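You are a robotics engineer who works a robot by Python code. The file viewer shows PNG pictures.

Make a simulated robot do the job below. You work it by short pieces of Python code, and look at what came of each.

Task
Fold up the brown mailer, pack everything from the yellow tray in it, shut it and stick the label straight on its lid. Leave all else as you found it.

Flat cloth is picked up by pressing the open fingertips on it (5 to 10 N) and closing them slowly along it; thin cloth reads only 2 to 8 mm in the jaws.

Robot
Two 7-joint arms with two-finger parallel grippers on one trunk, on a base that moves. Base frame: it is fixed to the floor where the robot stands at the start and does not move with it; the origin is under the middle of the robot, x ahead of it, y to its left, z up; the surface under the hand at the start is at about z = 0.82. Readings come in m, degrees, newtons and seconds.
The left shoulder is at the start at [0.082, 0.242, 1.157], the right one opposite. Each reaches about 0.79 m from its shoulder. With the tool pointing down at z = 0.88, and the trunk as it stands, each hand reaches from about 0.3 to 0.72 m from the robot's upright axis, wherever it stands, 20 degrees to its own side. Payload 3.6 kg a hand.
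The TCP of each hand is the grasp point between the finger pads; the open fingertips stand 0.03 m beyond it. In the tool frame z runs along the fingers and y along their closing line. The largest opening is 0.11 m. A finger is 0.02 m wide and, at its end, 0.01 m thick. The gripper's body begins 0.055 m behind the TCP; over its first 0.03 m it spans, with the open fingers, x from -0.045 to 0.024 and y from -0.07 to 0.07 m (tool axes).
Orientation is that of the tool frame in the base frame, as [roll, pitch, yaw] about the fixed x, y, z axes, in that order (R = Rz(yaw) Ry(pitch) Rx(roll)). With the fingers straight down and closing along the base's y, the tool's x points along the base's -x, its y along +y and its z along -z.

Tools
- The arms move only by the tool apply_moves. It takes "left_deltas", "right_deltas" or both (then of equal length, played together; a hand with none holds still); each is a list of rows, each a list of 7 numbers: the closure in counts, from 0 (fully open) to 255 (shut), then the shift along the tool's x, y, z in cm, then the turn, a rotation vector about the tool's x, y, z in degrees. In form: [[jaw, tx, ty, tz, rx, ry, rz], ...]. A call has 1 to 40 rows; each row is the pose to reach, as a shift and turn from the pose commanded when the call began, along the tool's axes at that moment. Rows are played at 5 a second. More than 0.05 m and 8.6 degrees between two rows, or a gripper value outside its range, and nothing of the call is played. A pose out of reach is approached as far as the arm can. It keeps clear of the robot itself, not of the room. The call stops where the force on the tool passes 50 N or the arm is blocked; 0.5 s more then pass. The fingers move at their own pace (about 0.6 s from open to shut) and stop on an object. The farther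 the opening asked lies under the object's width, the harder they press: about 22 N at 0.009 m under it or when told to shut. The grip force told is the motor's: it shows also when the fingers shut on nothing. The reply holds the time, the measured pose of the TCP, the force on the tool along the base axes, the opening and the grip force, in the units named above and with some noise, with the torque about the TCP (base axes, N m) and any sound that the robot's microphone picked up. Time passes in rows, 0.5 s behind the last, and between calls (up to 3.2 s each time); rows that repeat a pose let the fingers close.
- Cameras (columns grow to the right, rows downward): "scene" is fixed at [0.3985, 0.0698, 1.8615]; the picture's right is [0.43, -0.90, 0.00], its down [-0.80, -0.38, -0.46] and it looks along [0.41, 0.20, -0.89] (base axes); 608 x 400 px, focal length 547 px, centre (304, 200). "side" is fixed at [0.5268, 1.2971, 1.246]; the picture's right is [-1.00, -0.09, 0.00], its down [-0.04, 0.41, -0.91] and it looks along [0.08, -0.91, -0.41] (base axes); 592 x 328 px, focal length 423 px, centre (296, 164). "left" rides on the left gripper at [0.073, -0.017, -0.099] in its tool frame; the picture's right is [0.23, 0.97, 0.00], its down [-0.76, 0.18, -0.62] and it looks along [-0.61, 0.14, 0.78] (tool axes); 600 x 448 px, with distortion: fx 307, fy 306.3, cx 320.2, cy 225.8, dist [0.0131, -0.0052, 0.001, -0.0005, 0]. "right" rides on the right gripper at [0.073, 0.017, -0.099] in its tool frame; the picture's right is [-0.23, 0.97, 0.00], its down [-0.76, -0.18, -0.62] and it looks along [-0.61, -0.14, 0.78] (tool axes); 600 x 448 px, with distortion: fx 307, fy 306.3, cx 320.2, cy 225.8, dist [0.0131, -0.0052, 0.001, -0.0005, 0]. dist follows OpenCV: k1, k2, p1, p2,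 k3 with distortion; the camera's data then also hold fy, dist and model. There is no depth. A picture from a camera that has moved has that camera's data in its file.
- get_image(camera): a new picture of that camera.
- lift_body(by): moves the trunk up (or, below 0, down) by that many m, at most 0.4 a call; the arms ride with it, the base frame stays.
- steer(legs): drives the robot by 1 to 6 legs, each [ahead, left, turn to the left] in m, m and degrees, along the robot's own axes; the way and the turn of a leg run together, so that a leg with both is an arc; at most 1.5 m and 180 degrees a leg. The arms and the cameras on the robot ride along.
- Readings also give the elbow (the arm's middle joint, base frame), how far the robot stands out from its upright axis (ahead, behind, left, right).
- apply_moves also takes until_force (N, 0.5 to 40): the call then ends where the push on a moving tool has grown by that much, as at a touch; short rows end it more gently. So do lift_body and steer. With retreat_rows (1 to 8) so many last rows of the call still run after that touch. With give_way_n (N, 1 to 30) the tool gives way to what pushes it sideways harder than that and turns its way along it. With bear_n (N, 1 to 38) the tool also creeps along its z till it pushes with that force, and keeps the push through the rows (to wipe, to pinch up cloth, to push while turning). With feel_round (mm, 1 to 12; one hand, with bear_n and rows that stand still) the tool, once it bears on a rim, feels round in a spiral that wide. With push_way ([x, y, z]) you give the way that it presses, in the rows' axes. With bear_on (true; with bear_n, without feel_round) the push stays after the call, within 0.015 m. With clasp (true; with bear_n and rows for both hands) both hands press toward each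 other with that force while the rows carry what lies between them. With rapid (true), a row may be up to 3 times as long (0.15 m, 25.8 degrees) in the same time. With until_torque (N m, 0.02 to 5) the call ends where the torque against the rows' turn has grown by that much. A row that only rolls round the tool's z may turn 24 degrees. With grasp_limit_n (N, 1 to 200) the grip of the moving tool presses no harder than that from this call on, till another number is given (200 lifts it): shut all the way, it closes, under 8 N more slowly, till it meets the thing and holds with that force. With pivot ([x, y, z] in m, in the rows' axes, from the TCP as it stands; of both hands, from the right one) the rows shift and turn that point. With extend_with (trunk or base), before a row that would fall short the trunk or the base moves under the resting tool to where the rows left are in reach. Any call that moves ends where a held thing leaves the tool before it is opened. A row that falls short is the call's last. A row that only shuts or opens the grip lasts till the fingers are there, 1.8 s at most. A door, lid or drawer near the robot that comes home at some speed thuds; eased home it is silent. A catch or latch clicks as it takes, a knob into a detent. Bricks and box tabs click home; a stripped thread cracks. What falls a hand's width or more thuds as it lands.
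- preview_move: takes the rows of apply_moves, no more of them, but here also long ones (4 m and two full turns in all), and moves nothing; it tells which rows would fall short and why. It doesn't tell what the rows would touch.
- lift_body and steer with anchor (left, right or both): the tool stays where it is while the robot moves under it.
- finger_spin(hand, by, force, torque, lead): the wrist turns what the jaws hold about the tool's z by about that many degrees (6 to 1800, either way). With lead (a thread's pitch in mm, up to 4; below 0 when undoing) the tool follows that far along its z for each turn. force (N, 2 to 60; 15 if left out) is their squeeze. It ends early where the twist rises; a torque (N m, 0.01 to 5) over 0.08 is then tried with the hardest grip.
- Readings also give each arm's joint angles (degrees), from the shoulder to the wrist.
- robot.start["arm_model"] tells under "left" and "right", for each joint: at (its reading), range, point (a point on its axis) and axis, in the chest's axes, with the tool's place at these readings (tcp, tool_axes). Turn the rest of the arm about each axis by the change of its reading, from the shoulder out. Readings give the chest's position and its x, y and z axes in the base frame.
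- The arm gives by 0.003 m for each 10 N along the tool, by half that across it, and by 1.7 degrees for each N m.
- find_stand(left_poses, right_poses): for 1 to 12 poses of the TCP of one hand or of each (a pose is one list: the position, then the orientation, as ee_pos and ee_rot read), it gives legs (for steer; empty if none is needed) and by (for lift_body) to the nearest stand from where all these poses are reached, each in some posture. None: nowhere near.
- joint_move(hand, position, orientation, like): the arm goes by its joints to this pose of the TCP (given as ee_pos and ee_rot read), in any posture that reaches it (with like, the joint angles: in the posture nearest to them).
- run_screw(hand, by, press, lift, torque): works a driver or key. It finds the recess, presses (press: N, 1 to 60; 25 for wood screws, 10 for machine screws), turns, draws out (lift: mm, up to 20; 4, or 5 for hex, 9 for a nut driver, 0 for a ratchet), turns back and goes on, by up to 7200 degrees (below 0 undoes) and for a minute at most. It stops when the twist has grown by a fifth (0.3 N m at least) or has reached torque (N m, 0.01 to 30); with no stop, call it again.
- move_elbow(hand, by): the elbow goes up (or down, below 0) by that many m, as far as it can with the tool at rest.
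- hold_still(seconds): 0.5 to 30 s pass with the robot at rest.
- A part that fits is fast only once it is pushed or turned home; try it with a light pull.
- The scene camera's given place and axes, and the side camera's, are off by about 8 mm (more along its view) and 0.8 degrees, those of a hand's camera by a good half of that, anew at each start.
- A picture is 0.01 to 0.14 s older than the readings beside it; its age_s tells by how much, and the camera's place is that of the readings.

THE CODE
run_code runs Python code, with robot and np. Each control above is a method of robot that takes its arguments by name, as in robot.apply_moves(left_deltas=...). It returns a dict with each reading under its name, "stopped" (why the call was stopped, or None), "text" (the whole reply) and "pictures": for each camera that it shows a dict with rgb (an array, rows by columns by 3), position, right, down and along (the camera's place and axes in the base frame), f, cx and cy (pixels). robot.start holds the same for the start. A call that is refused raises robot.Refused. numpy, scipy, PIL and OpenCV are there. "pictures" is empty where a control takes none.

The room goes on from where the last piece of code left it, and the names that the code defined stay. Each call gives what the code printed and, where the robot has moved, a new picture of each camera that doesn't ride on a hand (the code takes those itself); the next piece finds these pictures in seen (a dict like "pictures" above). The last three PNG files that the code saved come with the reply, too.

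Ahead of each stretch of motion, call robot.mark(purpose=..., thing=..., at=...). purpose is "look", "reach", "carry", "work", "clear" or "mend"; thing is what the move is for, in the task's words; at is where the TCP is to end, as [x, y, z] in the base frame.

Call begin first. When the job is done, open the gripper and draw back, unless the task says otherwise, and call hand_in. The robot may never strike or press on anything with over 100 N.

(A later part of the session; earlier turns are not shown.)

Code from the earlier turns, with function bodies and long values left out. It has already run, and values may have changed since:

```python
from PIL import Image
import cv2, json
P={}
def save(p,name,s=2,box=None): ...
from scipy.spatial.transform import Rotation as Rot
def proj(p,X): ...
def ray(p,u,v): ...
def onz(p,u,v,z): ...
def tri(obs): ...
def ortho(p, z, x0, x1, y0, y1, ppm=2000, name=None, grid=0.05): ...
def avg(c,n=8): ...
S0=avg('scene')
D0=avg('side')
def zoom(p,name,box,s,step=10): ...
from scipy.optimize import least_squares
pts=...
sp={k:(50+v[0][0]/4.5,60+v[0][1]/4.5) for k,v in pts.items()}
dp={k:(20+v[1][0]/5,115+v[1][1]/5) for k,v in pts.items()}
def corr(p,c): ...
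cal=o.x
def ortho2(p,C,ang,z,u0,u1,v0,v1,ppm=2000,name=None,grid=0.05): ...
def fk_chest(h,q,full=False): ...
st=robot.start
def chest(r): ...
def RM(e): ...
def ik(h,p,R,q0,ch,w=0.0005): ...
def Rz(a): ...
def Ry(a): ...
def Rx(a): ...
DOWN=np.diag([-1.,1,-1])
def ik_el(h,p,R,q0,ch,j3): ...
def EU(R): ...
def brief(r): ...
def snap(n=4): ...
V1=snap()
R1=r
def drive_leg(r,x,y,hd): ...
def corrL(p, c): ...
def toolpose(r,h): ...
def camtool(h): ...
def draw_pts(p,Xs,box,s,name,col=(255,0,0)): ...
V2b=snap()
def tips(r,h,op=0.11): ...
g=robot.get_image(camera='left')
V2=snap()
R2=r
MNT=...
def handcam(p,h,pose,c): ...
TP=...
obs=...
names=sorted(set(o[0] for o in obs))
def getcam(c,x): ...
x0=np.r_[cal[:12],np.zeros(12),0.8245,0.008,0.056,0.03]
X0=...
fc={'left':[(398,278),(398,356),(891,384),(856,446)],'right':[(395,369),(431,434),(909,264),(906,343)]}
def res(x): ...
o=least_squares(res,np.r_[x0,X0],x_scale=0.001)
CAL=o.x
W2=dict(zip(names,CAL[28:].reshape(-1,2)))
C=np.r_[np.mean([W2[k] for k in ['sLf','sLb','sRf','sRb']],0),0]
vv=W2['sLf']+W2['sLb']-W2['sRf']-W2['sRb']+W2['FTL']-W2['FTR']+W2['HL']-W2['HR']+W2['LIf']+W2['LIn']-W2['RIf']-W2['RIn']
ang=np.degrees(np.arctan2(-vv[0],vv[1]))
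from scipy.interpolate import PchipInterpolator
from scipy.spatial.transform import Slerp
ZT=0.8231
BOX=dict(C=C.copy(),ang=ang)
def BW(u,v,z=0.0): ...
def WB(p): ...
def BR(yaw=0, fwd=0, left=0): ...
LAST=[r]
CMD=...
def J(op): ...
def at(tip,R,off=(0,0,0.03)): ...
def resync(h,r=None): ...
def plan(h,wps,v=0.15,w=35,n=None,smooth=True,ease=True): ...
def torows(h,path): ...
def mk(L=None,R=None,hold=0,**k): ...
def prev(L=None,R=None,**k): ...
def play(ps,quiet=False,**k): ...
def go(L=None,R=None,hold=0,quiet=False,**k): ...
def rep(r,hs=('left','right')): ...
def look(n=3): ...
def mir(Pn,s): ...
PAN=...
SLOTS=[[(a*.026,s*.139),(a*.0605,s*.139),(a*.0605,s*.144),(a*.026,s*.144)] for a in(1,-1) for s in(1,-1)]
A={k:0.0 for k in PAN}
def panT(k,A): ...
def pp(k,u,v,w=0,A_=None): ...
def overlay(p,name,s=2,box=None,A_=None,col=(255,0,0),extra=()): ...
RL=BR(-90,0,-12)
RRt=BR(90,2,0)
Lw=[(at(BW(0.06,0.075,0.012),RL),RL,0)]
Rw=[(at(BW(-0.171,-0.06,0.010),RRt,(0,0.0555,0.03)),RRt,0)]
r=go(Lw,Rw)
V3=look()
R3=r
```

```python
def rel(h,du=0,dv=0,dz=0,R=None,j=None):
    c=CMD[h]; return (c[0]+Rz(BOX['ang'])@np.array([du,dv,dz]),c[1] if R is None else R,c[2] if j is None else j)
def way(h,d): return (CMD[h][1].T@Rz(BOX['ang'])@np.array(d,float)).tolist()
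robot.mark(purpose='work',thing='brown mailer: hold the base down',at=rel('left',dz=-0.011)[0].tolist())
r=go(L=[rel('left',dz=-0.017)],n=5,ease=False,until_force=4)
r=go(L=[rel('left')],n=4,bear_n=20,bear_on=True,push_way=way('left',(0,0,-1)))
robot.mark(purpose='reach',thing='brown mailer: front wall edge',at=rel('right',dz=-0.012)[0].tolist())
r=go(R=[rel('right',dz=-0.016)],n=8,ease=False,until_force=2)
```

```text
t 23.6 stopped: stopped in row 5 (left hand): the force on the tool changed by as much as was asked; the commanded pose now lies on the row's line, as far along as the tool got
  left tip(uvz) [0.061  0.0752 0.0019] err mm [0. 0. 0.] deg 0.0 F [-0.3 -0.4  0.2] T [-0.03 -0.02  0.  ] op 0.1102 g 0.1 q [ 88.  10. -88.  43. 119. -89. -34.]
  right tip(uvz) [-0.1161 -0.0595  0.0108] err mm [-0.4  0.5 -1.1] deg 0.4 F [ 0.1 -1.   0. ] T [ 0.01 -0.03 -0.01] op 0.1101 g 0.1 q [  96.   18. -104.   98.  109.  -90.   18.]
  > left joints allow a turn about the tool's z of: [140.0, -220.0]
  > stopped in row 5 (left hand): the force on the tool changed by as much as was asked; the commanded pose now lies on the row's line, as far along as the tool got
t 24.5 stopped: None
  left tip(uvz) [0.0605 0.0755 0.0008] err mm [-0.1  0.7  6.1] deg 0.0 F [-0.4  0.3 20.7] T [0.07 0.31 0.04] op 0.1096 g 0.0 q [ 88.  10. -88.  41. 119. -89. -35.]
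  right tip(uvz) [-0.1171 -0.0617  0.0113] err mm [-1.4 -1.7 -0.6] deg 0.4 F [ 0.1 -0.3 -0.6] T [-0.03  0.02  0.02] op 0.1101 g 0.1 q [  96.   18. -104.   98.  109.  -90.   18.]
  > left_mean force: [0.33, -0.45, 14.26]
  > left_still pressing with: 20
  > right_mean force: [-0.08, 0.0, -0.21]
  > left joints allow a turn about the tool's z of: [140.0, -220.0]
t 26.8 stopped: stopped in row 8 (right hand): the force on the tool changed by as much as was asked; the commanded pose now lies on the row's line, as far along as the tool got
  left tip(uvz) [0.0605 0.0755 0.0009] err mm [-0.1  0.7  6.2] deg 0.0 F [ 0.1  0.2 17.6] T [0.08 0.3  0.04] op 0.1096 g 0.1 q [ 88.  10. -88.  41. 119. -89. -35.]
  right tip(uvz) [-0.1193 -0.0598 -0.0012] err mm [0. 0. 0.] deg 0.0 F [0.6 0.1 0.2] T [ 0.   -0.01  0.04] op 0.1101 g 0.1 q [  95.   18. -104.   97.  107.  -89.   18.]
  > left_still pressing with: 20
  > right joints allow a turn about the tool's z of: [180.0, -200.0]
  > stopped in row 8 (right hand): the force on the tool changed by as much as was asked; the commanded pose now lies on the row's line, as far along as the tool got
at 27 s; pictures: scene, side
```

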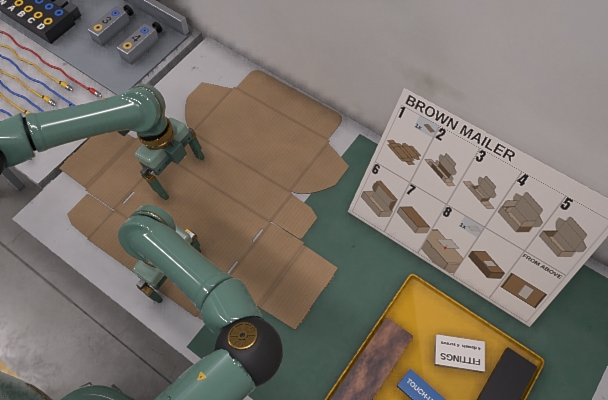

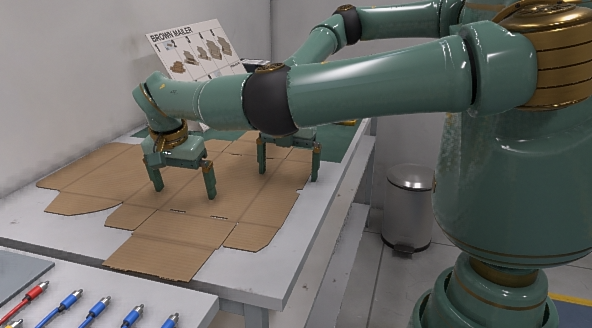

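```python
V4=look(); overlay(V4['right'],'a.png')
p,R=toolpose(r,'right'); print(r['right_ee_rot'],EU(RRt)); 
for y in [0.0555,-0.0555]: print(np.round(WB(p+R@[0,y,0.03]),4))
print(r['chest position'],R3['chest position'],r['robot x, y, heading'],R3['robot x, y, heading'])
zoom(V4['side'],'b.png',(240,120,340,200),12)
zoom(V4['right'],'c.png',(400,90,520,200),9)
```

```text
[-178.3, 0.0, -99.8] [-178.0, 0.0, -100.0046698065201]
[-0.1748 -0.06   -0.0028]
[-0.0638 -0.0596  0.0005]
[0.2347, 0.5578, 1.159] [0.2363, 0.5568, 1.158] [0.1709, 0.5672, -9.6] [0.171, 0.5672, -9.6]
at 27 s; pictures: a.png, b.png, c.png
```

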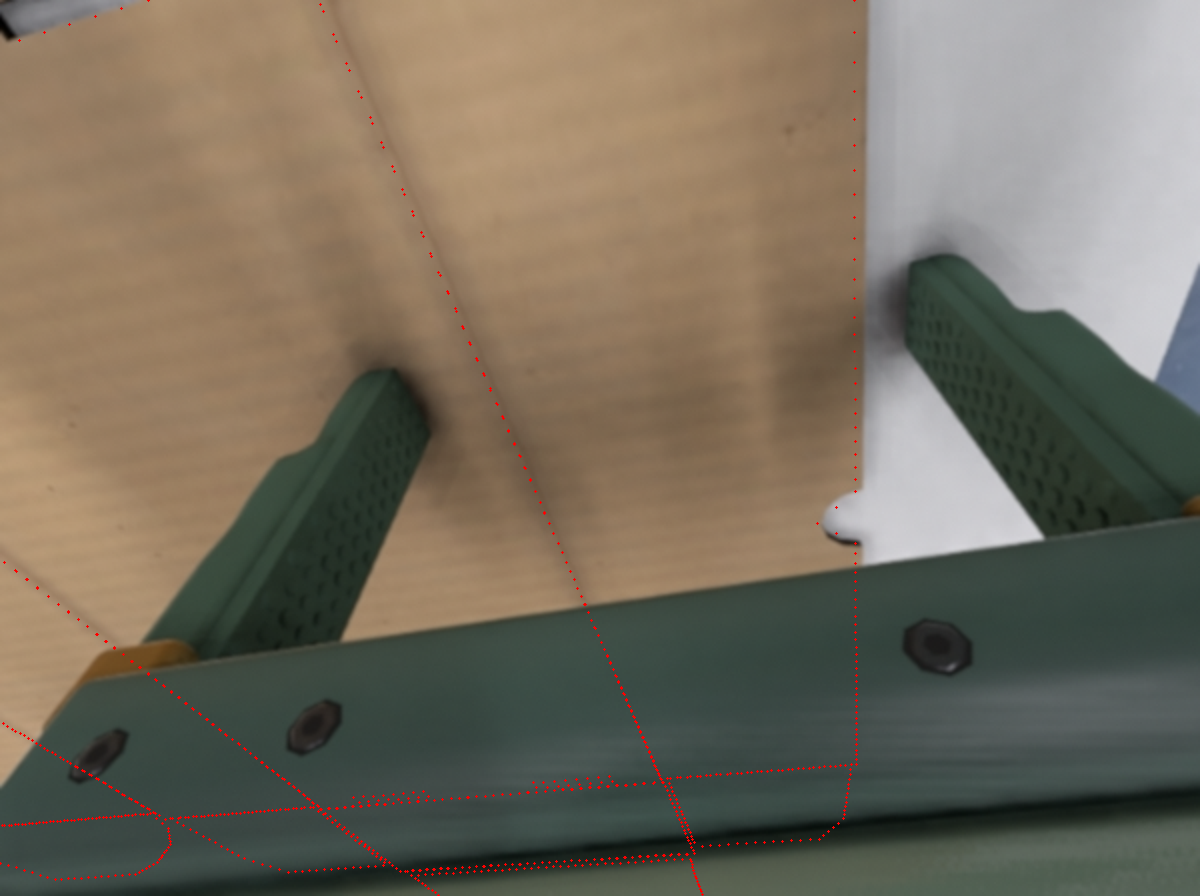

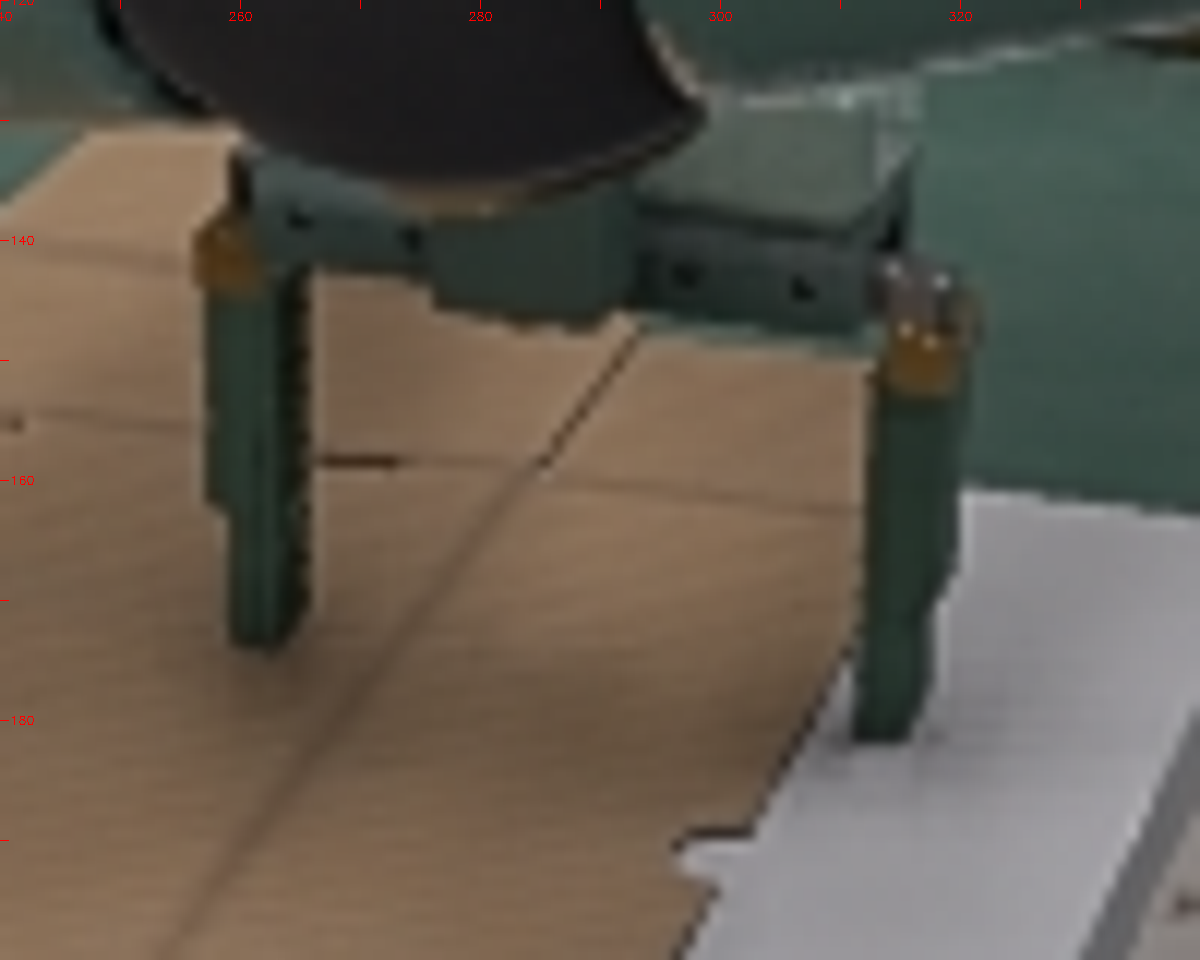

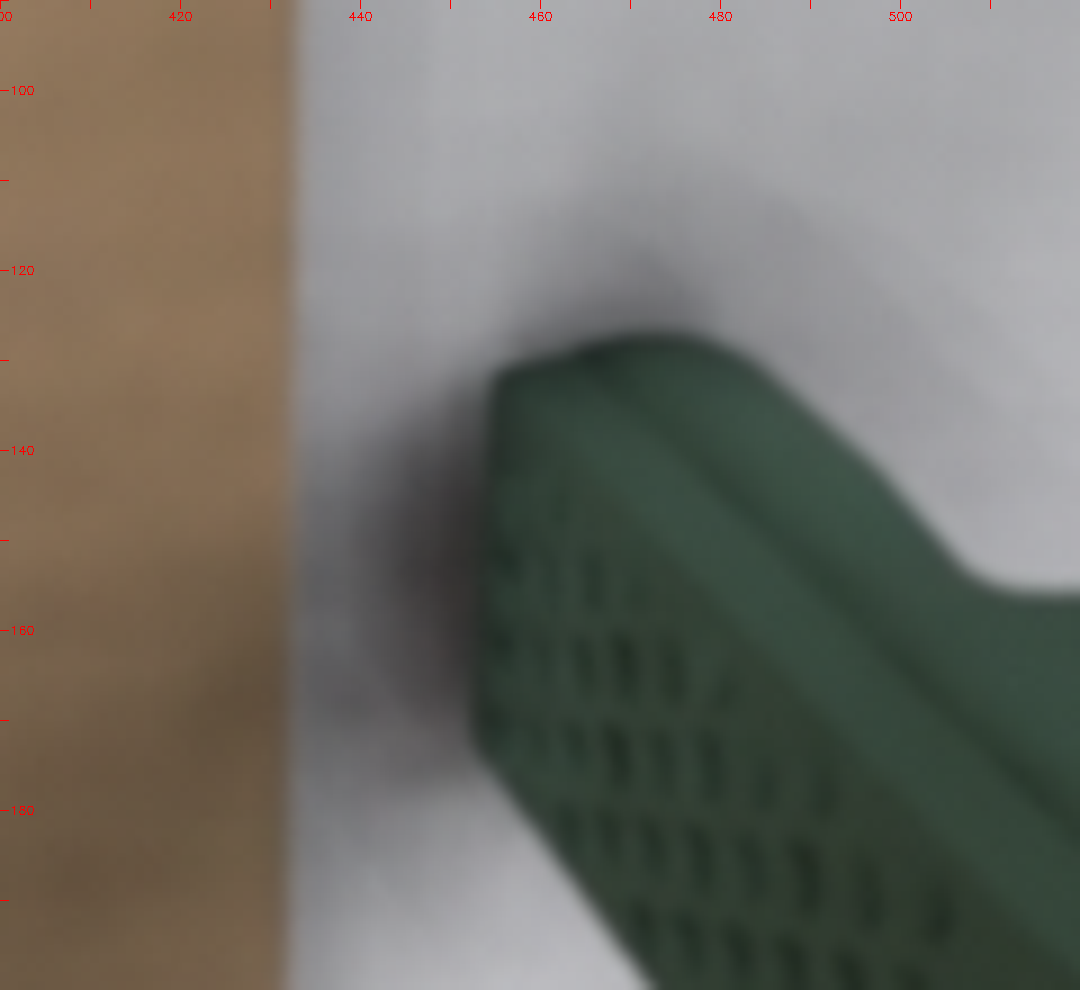

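```python
robot.mark(purpose='work',thing='brown mailer: fold the front wall up',at=rel('right',du=0.034,dz=0.058)[0].tolist())
r=go(R=[rel('right',du=0.014,dz=0.0002)],n=5,ease=False,until_force=3)
if r['stopped']:
    p0=CMD['right'][0].copy(); Rr=CMD['right'][1]
    path=[(p0,Rr,0)]*3
    for th in [1.5,4,8,13,18,23,28,33,38,42,45]:
        t=np.radians(th); path.append((p0+Rz(BOX['ang'])@np.array([0.082*(1-np.cos(t)),0,0.082*np.sin(t)]),Rr,0))
    r=play({'right':path},bear_n=5,push_way=way('right',(1,0,0)))
V5=look(); A['F']=45; overlay(V5['right'],'a.png'); overlay(V5['side'],'b.png',5,(140,100,360,260))
```

```text
t 28.3 stopped: stopped in row 5 (right hand): the force on the tool changed by as much as was asked; the commanded pose now lies on the row's line, as far along as the tool got
  left tip(uvz) [0.0607 0.0755 0.0008] err mm [0.  0.7 6.1] deg 0.1 F [ 2.6  0.7 20.4] T [0.09 0.31 0.02] op 0.1096 g 0.1 q [ 88.  10. -88.  41. 119. -89. -35.]
  right tip(uvz) [-0.1096 -0.0596 -0.001 ] err mm [0. 0. 0.] deg 0.0 F [-1.2 -0.8 -0.1] T [0.01 0.04 0.03] op 0.1101 g 0.2 q [  95.   17. -104.   95.  108.  -89.   16.]
  > left_still pressing with: 20
  > right joints allow a turn about the tool's z of: [180.0, -190.0]
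  > stopped in row 5 (right hand): the force on the tool changed by as much as was asked; the commanded pose now lies on the row's line, as far along as the tool got
t 31.5 stopped: None
  left tip(uvz) [0.0607 0.0755 0.0008] err mm [0.  0.7 6.1] deg 0.1 F [ 1.8 -0.2 20.5] T [0.06 0.34 0.07] op 0.1096 g 0.0 q [ 88.  10. -88.  41. 119. -89. -35.]
  right tip(uvz) [-0.0739 -0.0603  0.0572] err mm [0. 0. 0.] deg 0.0 F [-0.  -0.3  0.2] T [ 0.01  0.   -0.01] op 0.1101 g 0.0 q [ 100.   16. -101.   90.  117.  -95.   12.]
  > left_still pressing with: 20
  > right joints allow a turn about the tool's z of: [190.0, -200.0]
at 32 s; pictures: scene, side, a.png, b.png
```

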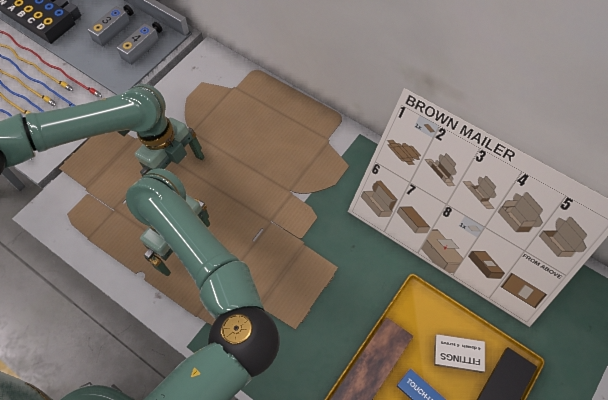

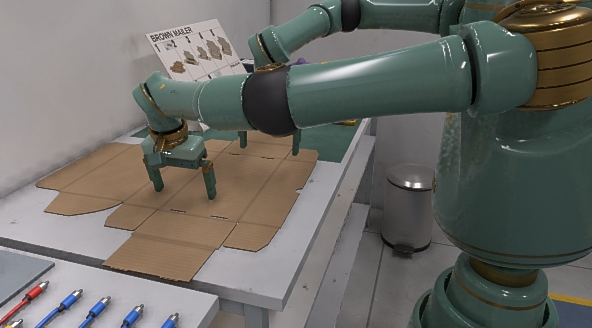

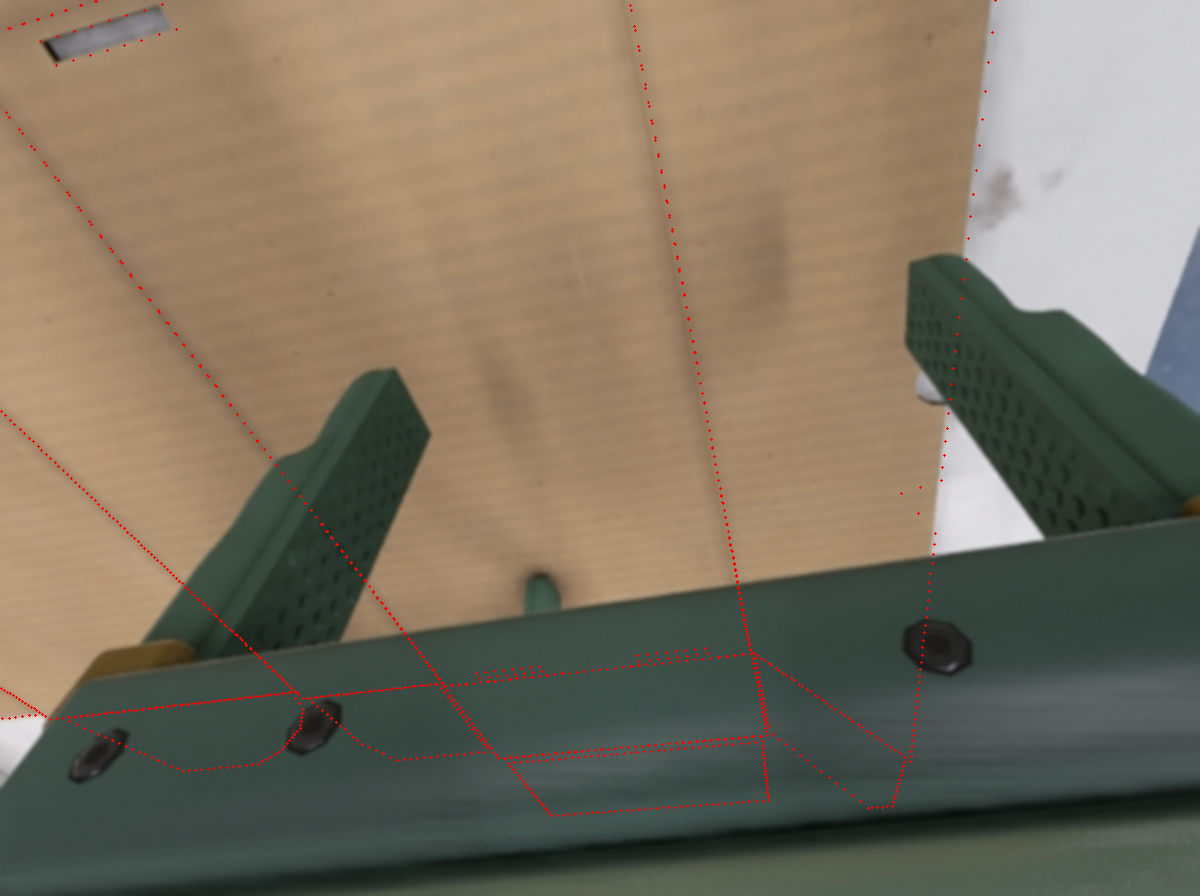

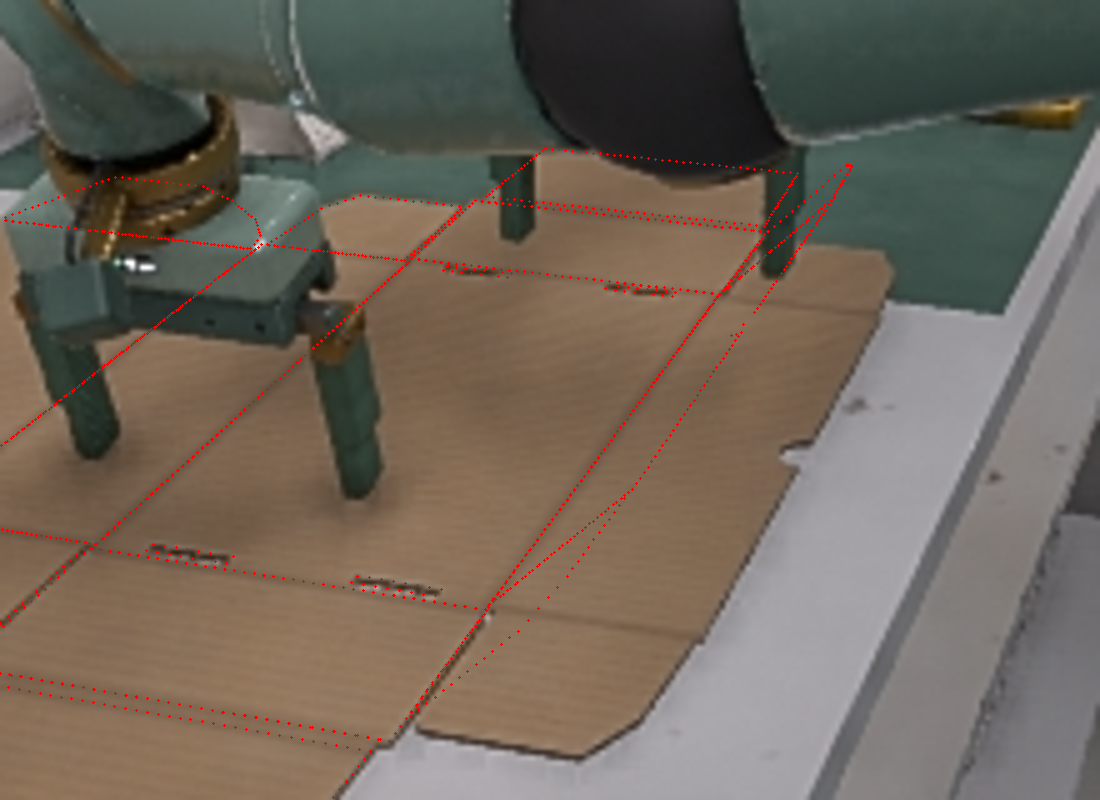

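```python
A['F']=0
def ride(r_old,r_new,hs=('left','right')):
    x0,y0,h0=r_old['robot x, y, heading']; x1,y1,h1=r_new['robot x, y, heading']; D=Rz(h1-h0)
    for h in hs:
        CMD[h][0]=np.array([x1,y1,0])+D@(CMD[h][0]-[x0,y0,0]); CMD[h][1]=D@CMD[h][1]
robot.mark(purpose='mend',thing='brown mailer: slide its front wall over the table edge',at=BW(-0.035,0.075,0.03).tolist())
r0=LAST[0]; r=robot.steer(legs=[[-0.095,0,0]]); LAST[0]=r; ride(r0,r); rep(r); print(r['robot x, y, heading'])
V6=look(); ortho2(V6['scene'],BOX['C'],BOX['ang'],ZT,-0.34,0.40,-0.4,0.4,1600,'a.png'); save(V6['right'],'b.png',1.5); save(V6['left'],'c.png',1.5)
```

```text
t 32.9 stopped: None
  left tip(uvz) [-0.0359  0.0747  0.0013] err mm [-6.3 -2.1  6.6] deg 0.1 F [-4.4  2.4 21.6] T [0.15 0.24 0.07] op 0.109 g 0.0 q [ 88.  10. -88.  41. 119. -89. -35.]
  right tip(uvz) [-0.172  -0.0605  0.0577] err mm [-7.7 -2.4  0.5] deg 0.2 F [-0.   0.1 -0.5] T [ 0.   -0.02  0.02] op 0.1101 g 0.0 q [ 100.   16. -101.   90.  117.  -95.   12.]
[0.0824, 0.5859, -9.7]
at 33 s; pictures: scene, side, a.png, b.png, c.png
```

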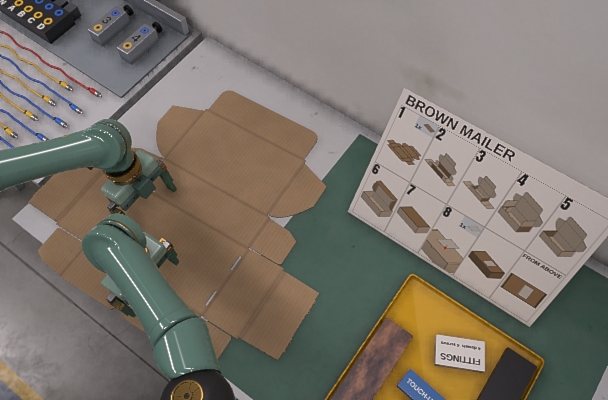

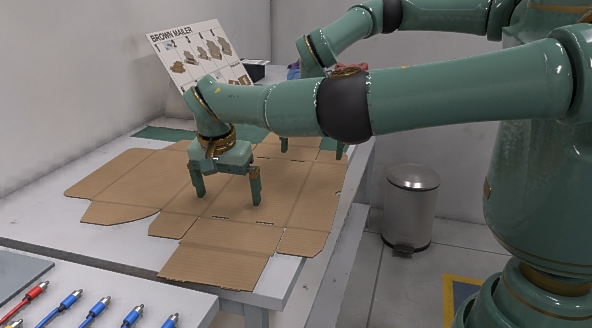

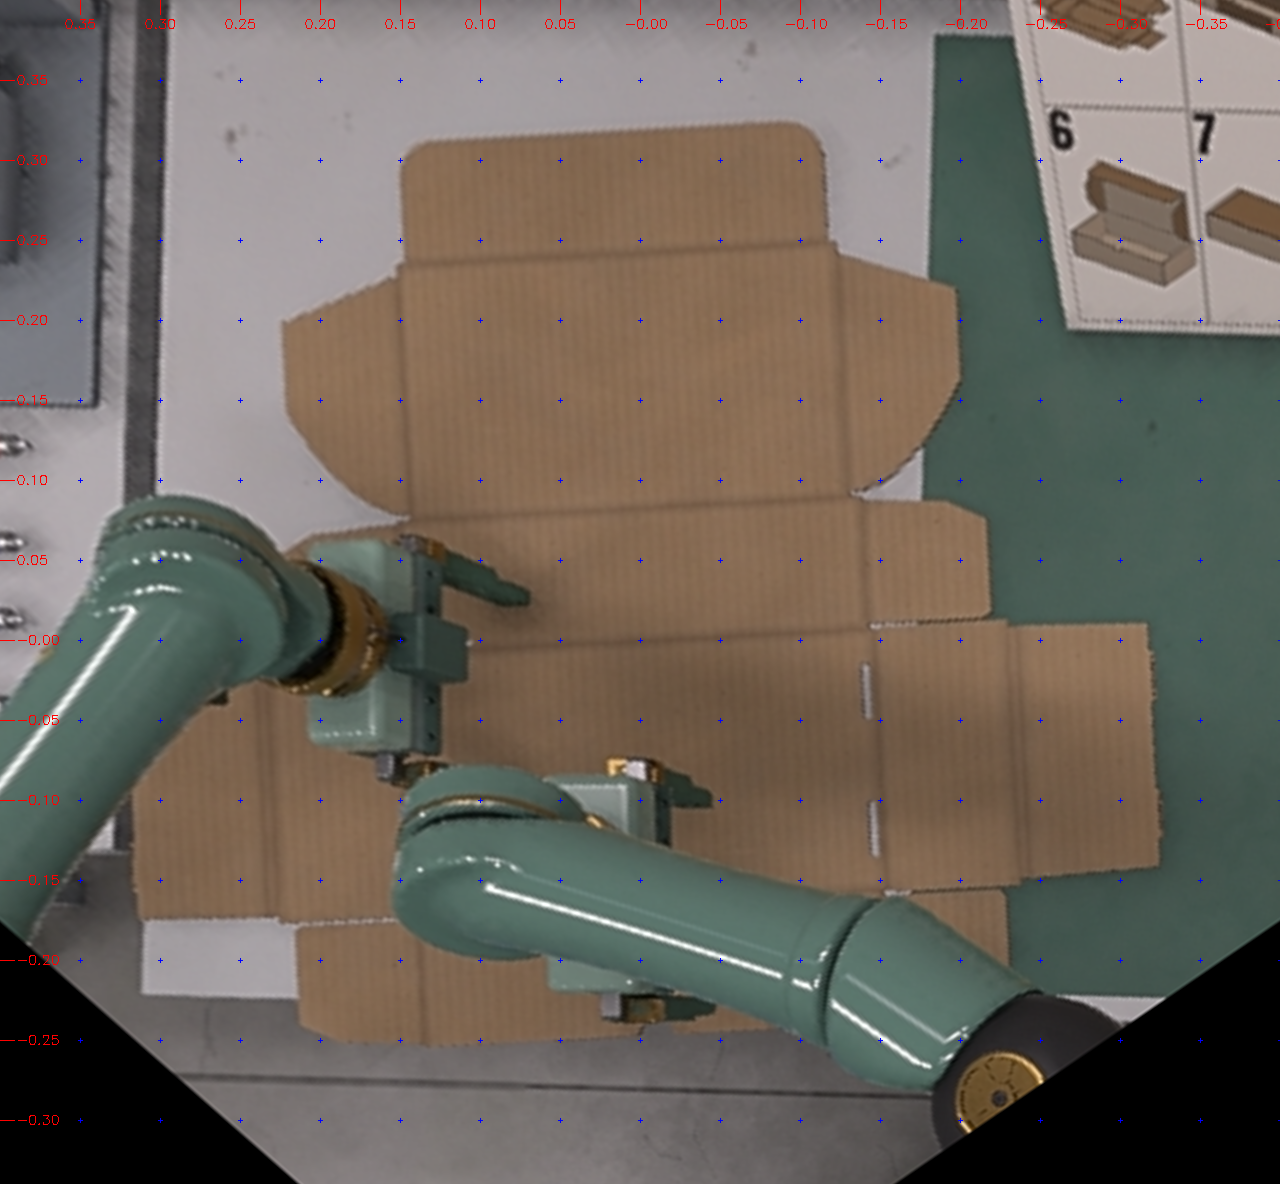

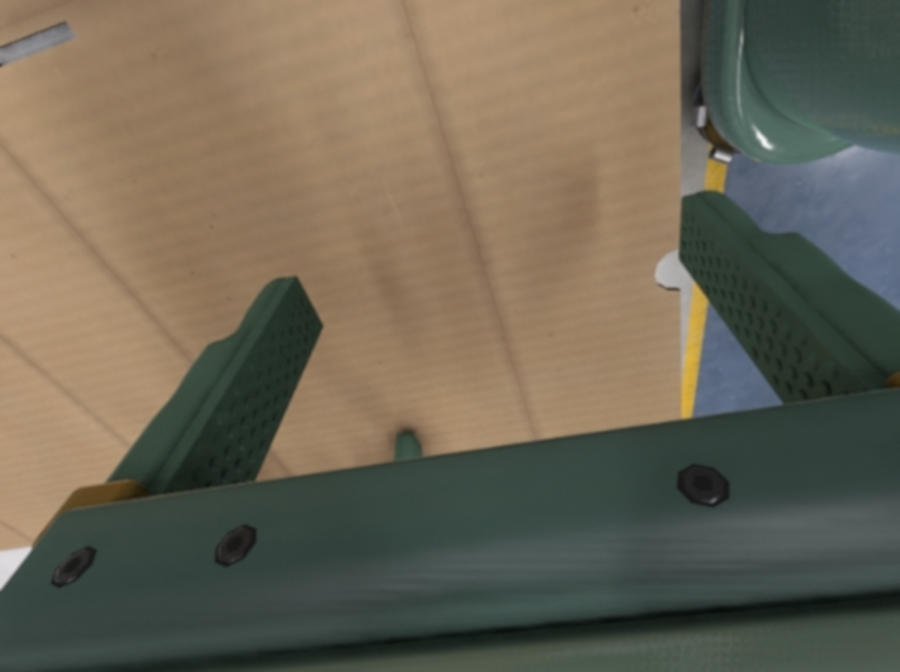

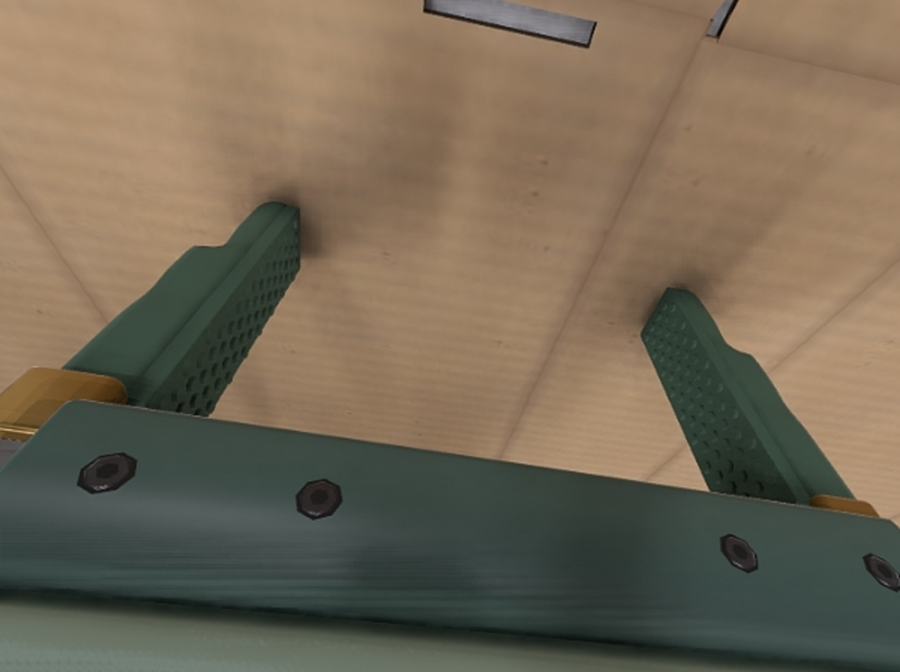

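```python
from scipy.ndimage import map_coordinates, gaussian_filter
def hinge_edge(k,a,b):
    for kk,(par,p,ax,_) in PAN.items():
        if par is None or (kk!=k and par!=k): continue
        i=0 if ax[0]==0 else 1
        if abs(a[i]-p[i])<1e-4 and abs(b[i]-p[i])<1e-4: return True
    return False
def samples(panels,step=0.008):
    S_=[]
    for k in panels:
        Q=PAN[k][3]
        for a,b in zip(Q,Q[1:]+Q[:1]):
            if hinge_edge(k,a,b): continue
            a=np.array(a);b=np.array(b);L_=np.linalg.norm(b-a); m=int(L_/step)
            for t in (np.arange(m)+.5)/max(m,1): S_.append((k,a+t*(b-a),(b-a)/L_))
    return S_
def fit(V,cams,panels,free=(),pose=True,ranges=(8,4,2.5),thr=0.02,verbose=True,mode='card'):
    S_=samples(panels)
    def setx(x):
        if pose: BOX['C']=np.array([x[0],x[1],0]); BOX['ang']=x[2]*100
        for i,k in enumerate(free): A[k]=x[3+i]*100
    def pts3():
        T={k:panT(k,A) for k in panels}; Rb=Rz(BOX['ang']); c=np.array([BOX['C'][0],BOX['C'][1],ZT])
        X=np.array([T[k][0]@np.r_[p,-0.0007]+T[k][1] for k,p,d in S_])@Rb.T+c; D=np.array([T[k][0]@np.r_[d,0] for k,p,d in S_])@Rb.T
        return X,D
    x=np.r_[BOX['C'][:2],BOX['ang']/100,[A[k]/100 for k in free]]
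    feats={}
    for c in cams:
        im=gaussian_filter(V[c]['rgb'].astype(float),(0.6,0.6,0)); s=im.sum(2)+30
        feats[c]=((im[...,0]-im[...,2])/s,(im[...,0]-im[...,1])/s,np.log(s))
    for rg in ranges:
        X,D=pts3(); M=[]
        for c in cams:
            p=V[c]; dz=(X-p['position'])@p['along']; uv=proj(p,X); t=proj(p,X+0.001*D)-uv; t/=np.linalg.norm(t,axis=1)[:,None]+1e-9; nn=np.c_[-t[:,1],t[:,0]]
            H,Wd=p['rgb'].shape[:2]; ok=(dz>0.5*np.linalg.norm(X-p['position'],axis=1))&(uv[:,0]>5)&(uv[:,0]<Wd-5)&(uv[:,1]>5)&(uv[:,1]<(H-5 if c in('scene','side') else 290))
            sc=1 if c in('scene','side') else 2.5; ss=np.arange(-rg*sc,rg*sc+.01,0.25)
            for i in np.where(ok)[0]:
                q=uv[i]+ss[:,None]*nn[i]-0.5; f=[map_coordinates(F_,[q[:,1],q[:,0]],order=1,mode='nearest') for F_ in feats[c]]
                g=np.abs(np.gradient(f[0]))*4+(np.abs(np.gradient(f[2]))*0.6 if mode!='card' else 0); j=np.argmax(g)
                if g[j]<thr or j<2 or j>len(ss)-3: continue
                lo,hi=max(j-6,0),min(j+6,len(ss)-1)
                if not any(0.07<f[0][m]<0.24 and 0.03<f[1][m]<0.13 for m in (lo,hi)): continue
                M.append((c,i,uv[i]+ss[j]*nn[i],nn[i],sc))
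        x00=x.copy()
        def f(x):
            setx(x); X,_=pts3(); U={c:proj(V[c],X) for c in cams}
            return np.r_[[(U[c][i]-q)@n_/sc for c,i,q,n_,sc in M],(x-x00)*1.0]
        o=least_squares(f,x,loss='cauchy',f_scale=max(0.4,rg/6),x_scale=0.001); x=o.x; setx(x)
    if verbose: print('fit',np.round(BOX['C'][:2],4),round(BOX['ang'],2),{k:round(A[k],1) for k in free},'n',len(M),'inl',int((np.abs(o.fun)<0.7).sum()))
C0,ang0=C.copy(),ang
BOX['C']=BW(-0.081,-0.003); BOX['ang']=ang+3
fit(V6,['scene','side'],list(PAN))
overlay(V6['scene'],'a.png',4,(10,80,340,370)); overlay(V6['right'],'b.png',1.5); overlay(V6['left'],'c.png',1.5)
TE=[np.array(onz(corr(S0,CAL[:6]),*proj(S0,[1.1-a/1200,1-b/1200,0.82]),0.8205)) for b,a in [(198,622),(921,758)]]
print([np.round(WB(x),4) for x in TE], WB([*r['chest position']]))
```

```text
fit [0.6686 0.5022] -7.03 {} n 531 inl 285
[array([-0.1224,  0.321 , -0.0026]), array([-0.171 , -0.2959, -0.0026])] [-0.53355615  0.00473593  0.3345    ]
at 33 s; pictures: a.png, b.png, c.png
```

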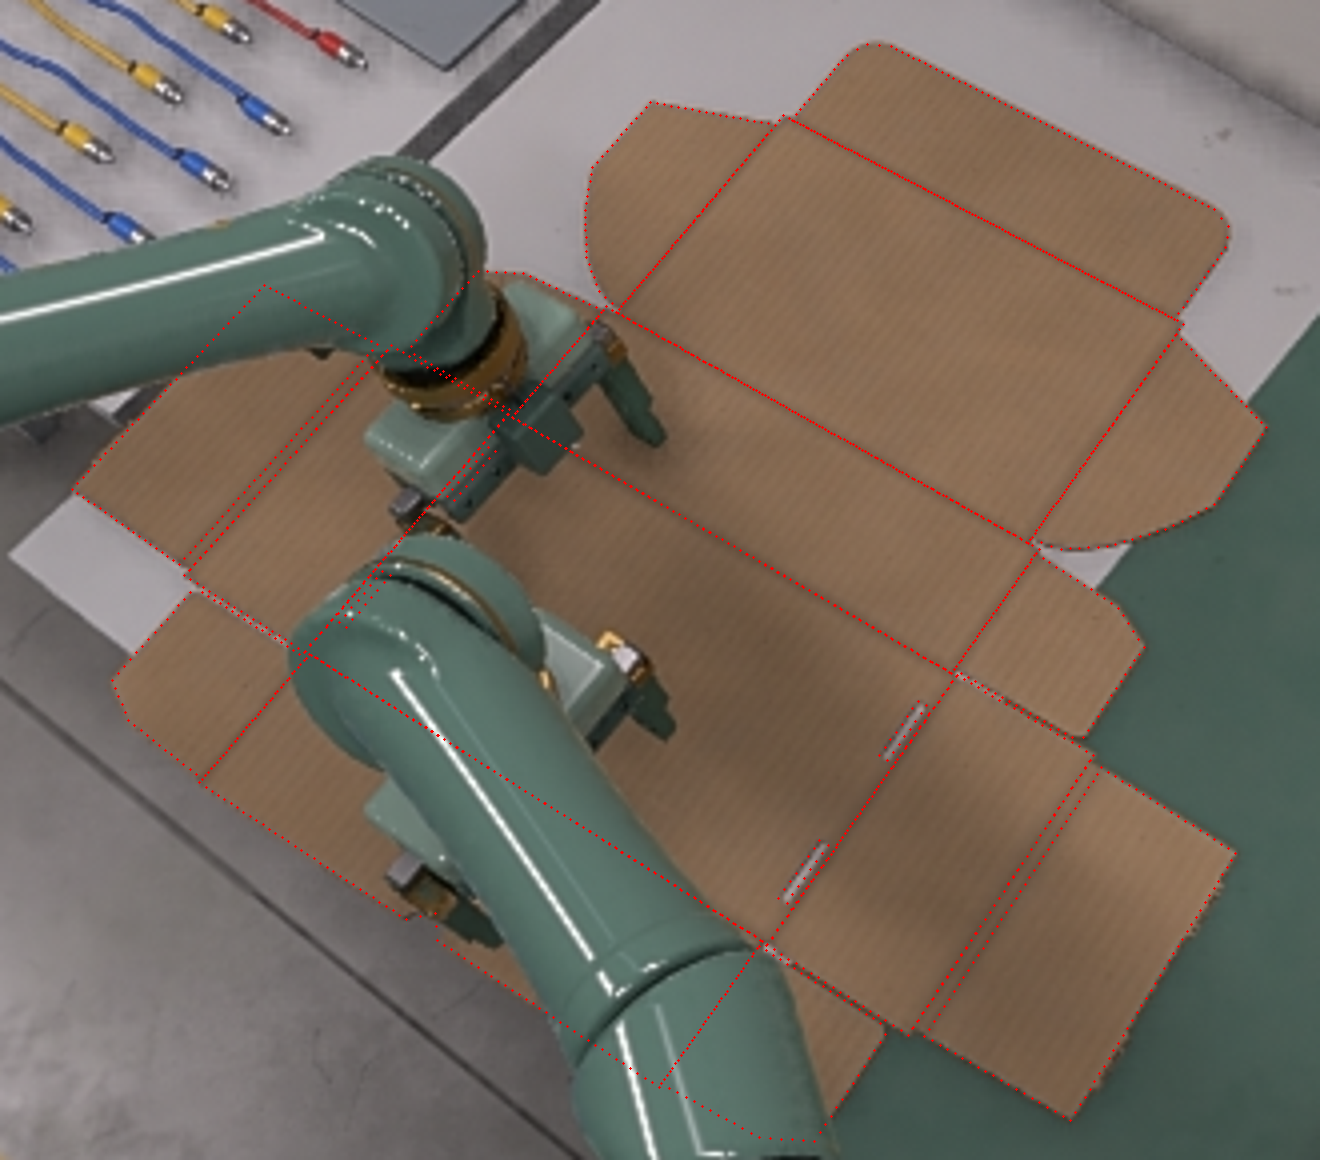

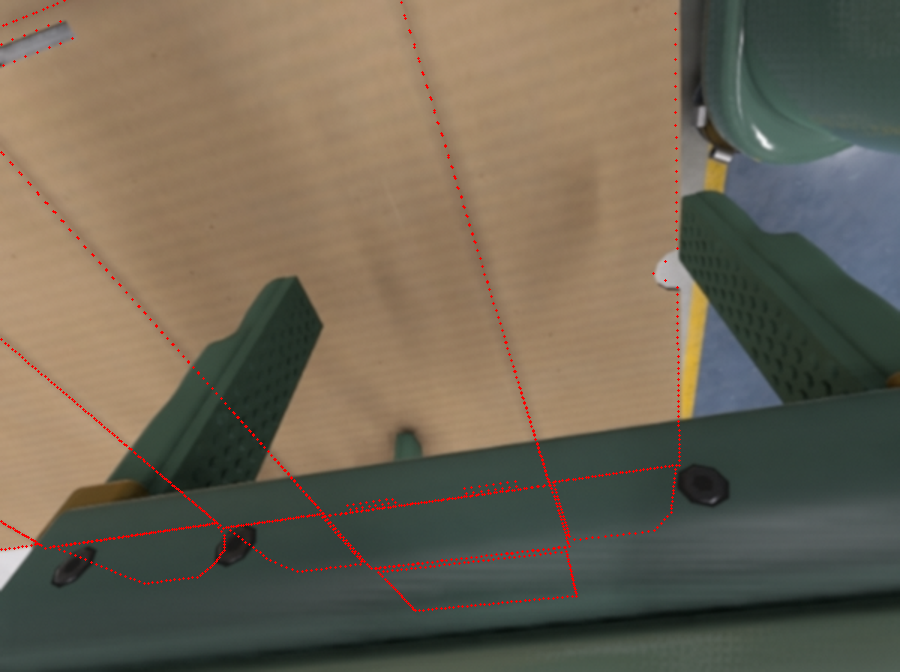

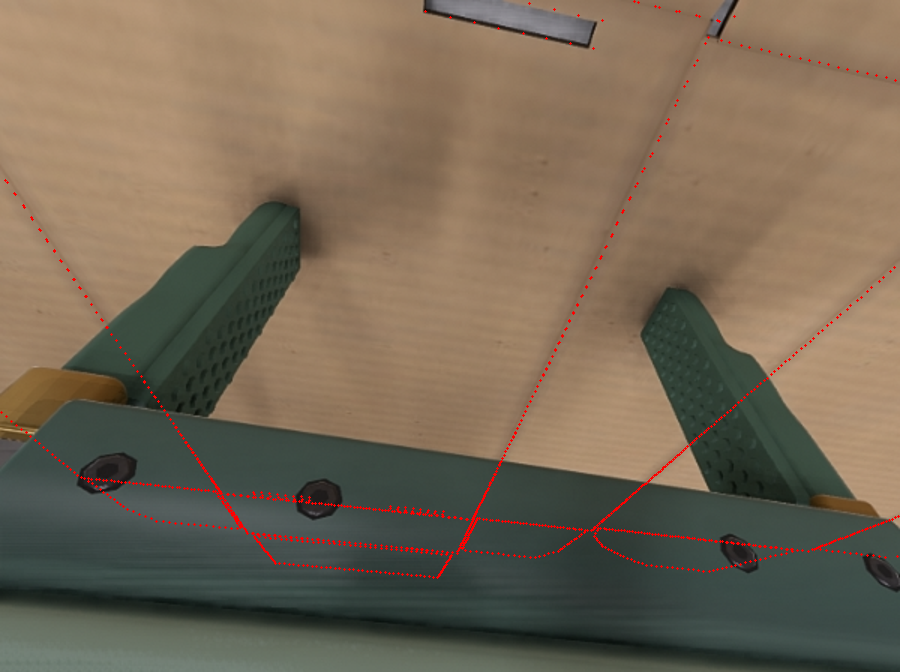

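```python
def boxpose(): return (BOX['C'].copy(),BOX['ang'])
def setbox(b): BOX['C']=np.array(b[0]).copy(); BOX['ang']=b[1]
resync('left'); resync('right')
TANG=np.degrees(np.arctan2(-(TE[0]-TE[1])[0],(TE[0]-TE[1])[1])); print(TANG)
def WT(p): return Rz(-TANG)@(np.array(p)-np.r_[TE[0][:2],0.8205])   # table frame from its front left corner
print(WT(BW(0,0)))
b0=boxpose(); lp=WB(CMD['left'][0]); lR=Rz(-BOX['ang'])@CMD['left'][1]
setbox((BW(-0.105,-0.010),TANG-0.5)); print(WT(BW(0,0)))
Lw=[(BW(*lp)+[0,0,0.001],Rz(BOX['ang'])@lR,0)]
NF=(0,0.0555,0.03)
RF=BR(90,30,0)
Rw=[(at(BW(-0.178,-0.09,0.025),RF,NF),RF,0)]
prev(Lw,Rw,v=0.06)
robot.mark(purpose='carry',thing='brown mailer: slide it to the table edge',at=Lw[0][0].tolist())
r=go(Lw,Rw,v=0.06)
V7=look(); fit(V7,['scene','side'],list(PAN),ranges=(12,8,4,2.5)); print(WT(BW(0,0)))
overlay(V7['scene'],'a.png',3,(0,80,340,400)); overlay(V7['right'],'b.png',1.5)
```

```text
-11.537125392582055
[ 0.14721858 -0.3104413   0.0026    ]
[ 0.0433288  -0.32865982  0.0026    ]
17 rows: every row is in reach
t 37.7 stopped: None
  left tip(uvz) [0.0525 0.0739 0.0018] err mm [1.4 0.8 5.9] deg 0.1 F [-0.6 -1.1  1.6] T [-0.02 -0.02 -0.02] op 0.11 g 0.1 q [ 88.  24. -93.  81. 113. -84. -16.]
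  right tip(uvz) [-0.1264 -0.0906  0.0504] err mm [ 3.6 -0.6 -2.3] deg 0.3 F [-0.9  0.6 -0.1] T [-0.02 -0.    0.01] op 0.1101 g 0.1 q [ 108.   16. -119.  142.   85. -108.   79.]
  > left joints allow a turn about the tool's z of: [160.0, -220.0]
  > right joints allow a turn about the tool's z of: [90.0, -250.0]
fit [0.5534 0.505 ] -15.96 {} n 79 inl 35
[ 0.03377504 -0.33068233  0.0026    ]
at 38 s; pictures: scene, side, a.png, b.png
```

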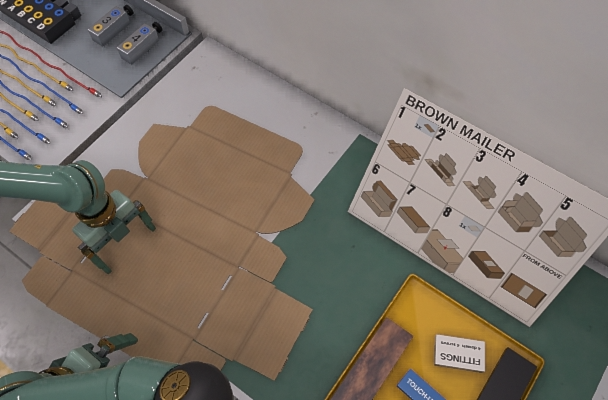

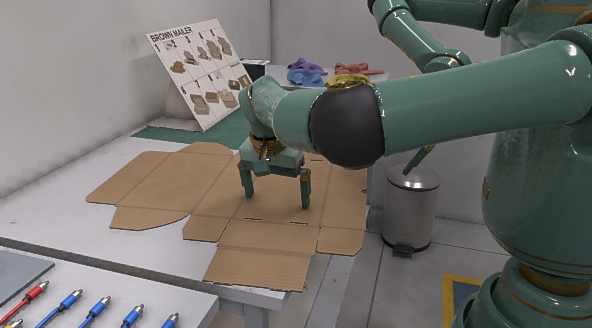

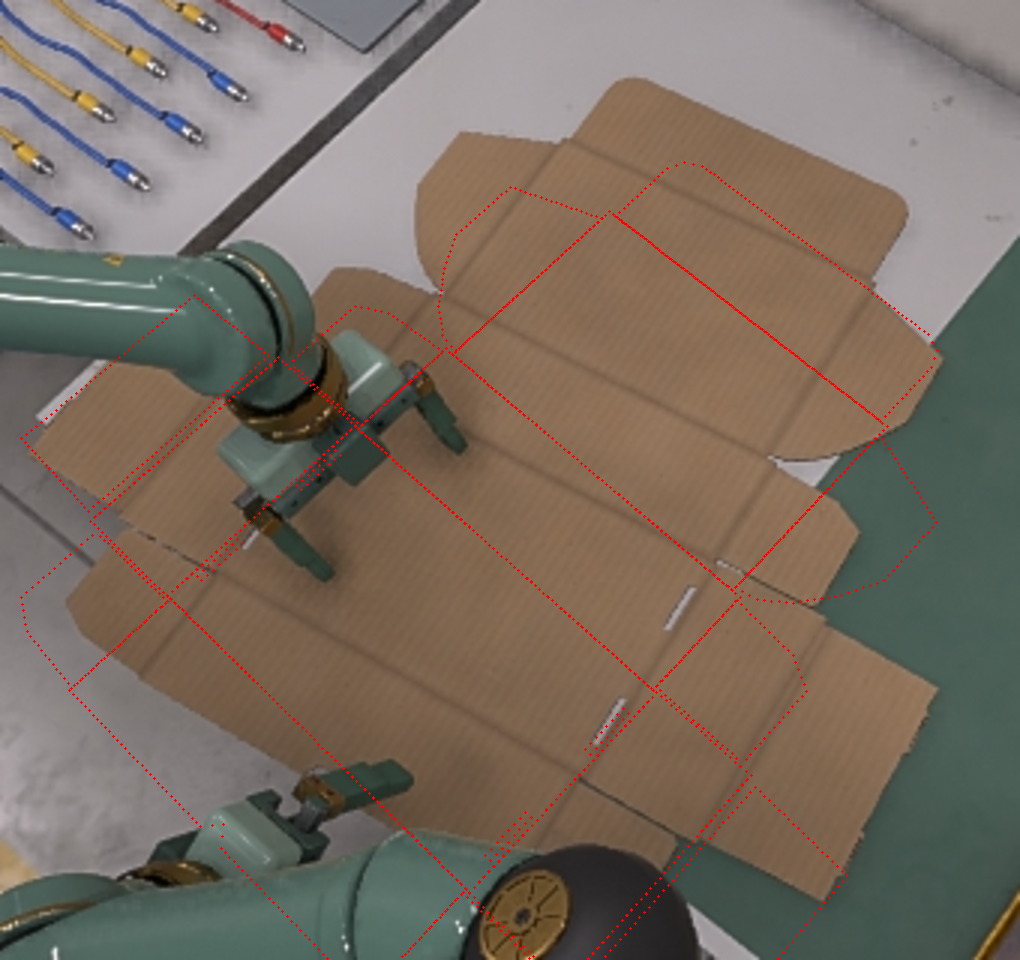

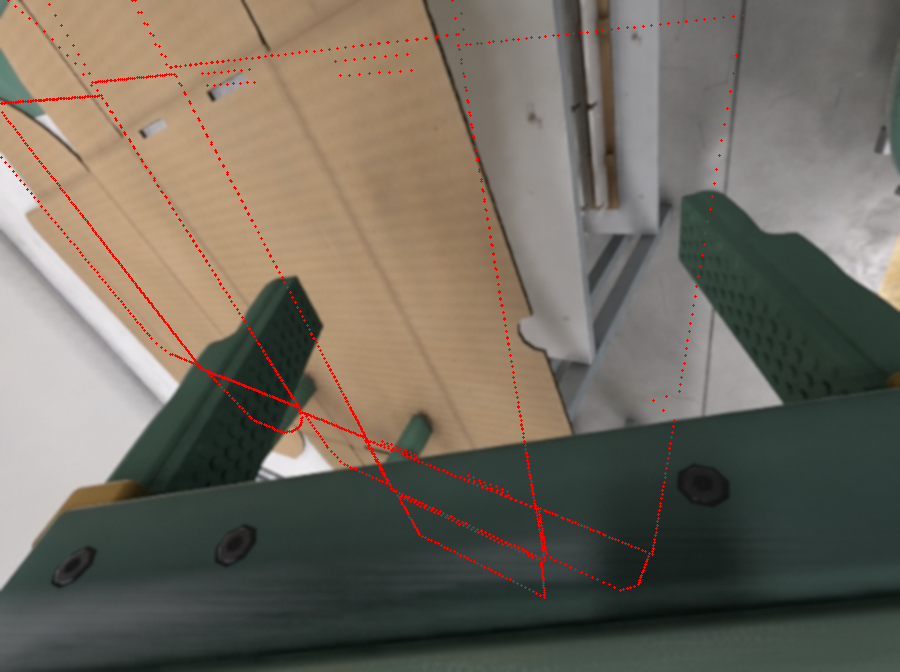

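```python
def fitpts(obs_,free=(),pose=True):
    # obs_: (camera, panel, u, v, px, py)
    def setx(x):
        if pose: BOX['C']=np.array([x[0],x[1],0]); BOX['ang']=x[2]*100
        for i,k in enumerate(free): A[k]=x[3+i]*100
    x0=np.r_[BOX['C'][:2],BOX['ang']/100,[A[k]/100 for k in free]]
    def f(x):
        setx(x); return np.r_[np.concatenate([proj(c,BW(*pp(k,u,v)))-[a,b] for c,k,u,v,a,b in obs_]),(x-x0)*0.3]
    o=least_squares(f,x0,x_scale=0.001); setx(o.x)
    print('pts',np.round(BOX['C'][:2],4),round(BOX['ang'],2),{k:round(A[k],1) for k in free},np.round(o.fun[:2*len(obs_)],1))
s=V7['scene']
fitpts([(s,'dL',.291,.211,461/3,80+131/3),(s,'iR',.0758,-.319,938/3,80+688/3),(s,'iR',-.0758,-.319,826/3,80+901/3)])
fit(V7,['scene','side'],list(PAN),ranges=(4,2.5)); print(WT(BW(0,0)))
overlay(V7['scene'],'a.png',3,(0,80,340,400))
for h in ['left','right']: resync(h); print(WB(CMD[h][0]+CMD[h][1]@[0,0,0.03]))
print(r['chest position'],WT(r['chest position']))
```

```text
pts [0.6155 0.4973] -3.68 {} [ 0.   0.3  0.4 -0.2 -0.4 -0. ]
fit [0.6153 0.4978] -3.67 {} n 470 inl 275
[ 0.09593149 -0.32543152  0.0026    ]
[0.01020715 0.06957979 0.00133319]
[-0.19082725 -0.06720263  0.05036708]
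[0.1431, 0.5727, 1.1574] [-0.38173111 -0.34644949  0.3369    ]
at 38 s; pictures: a.png
```

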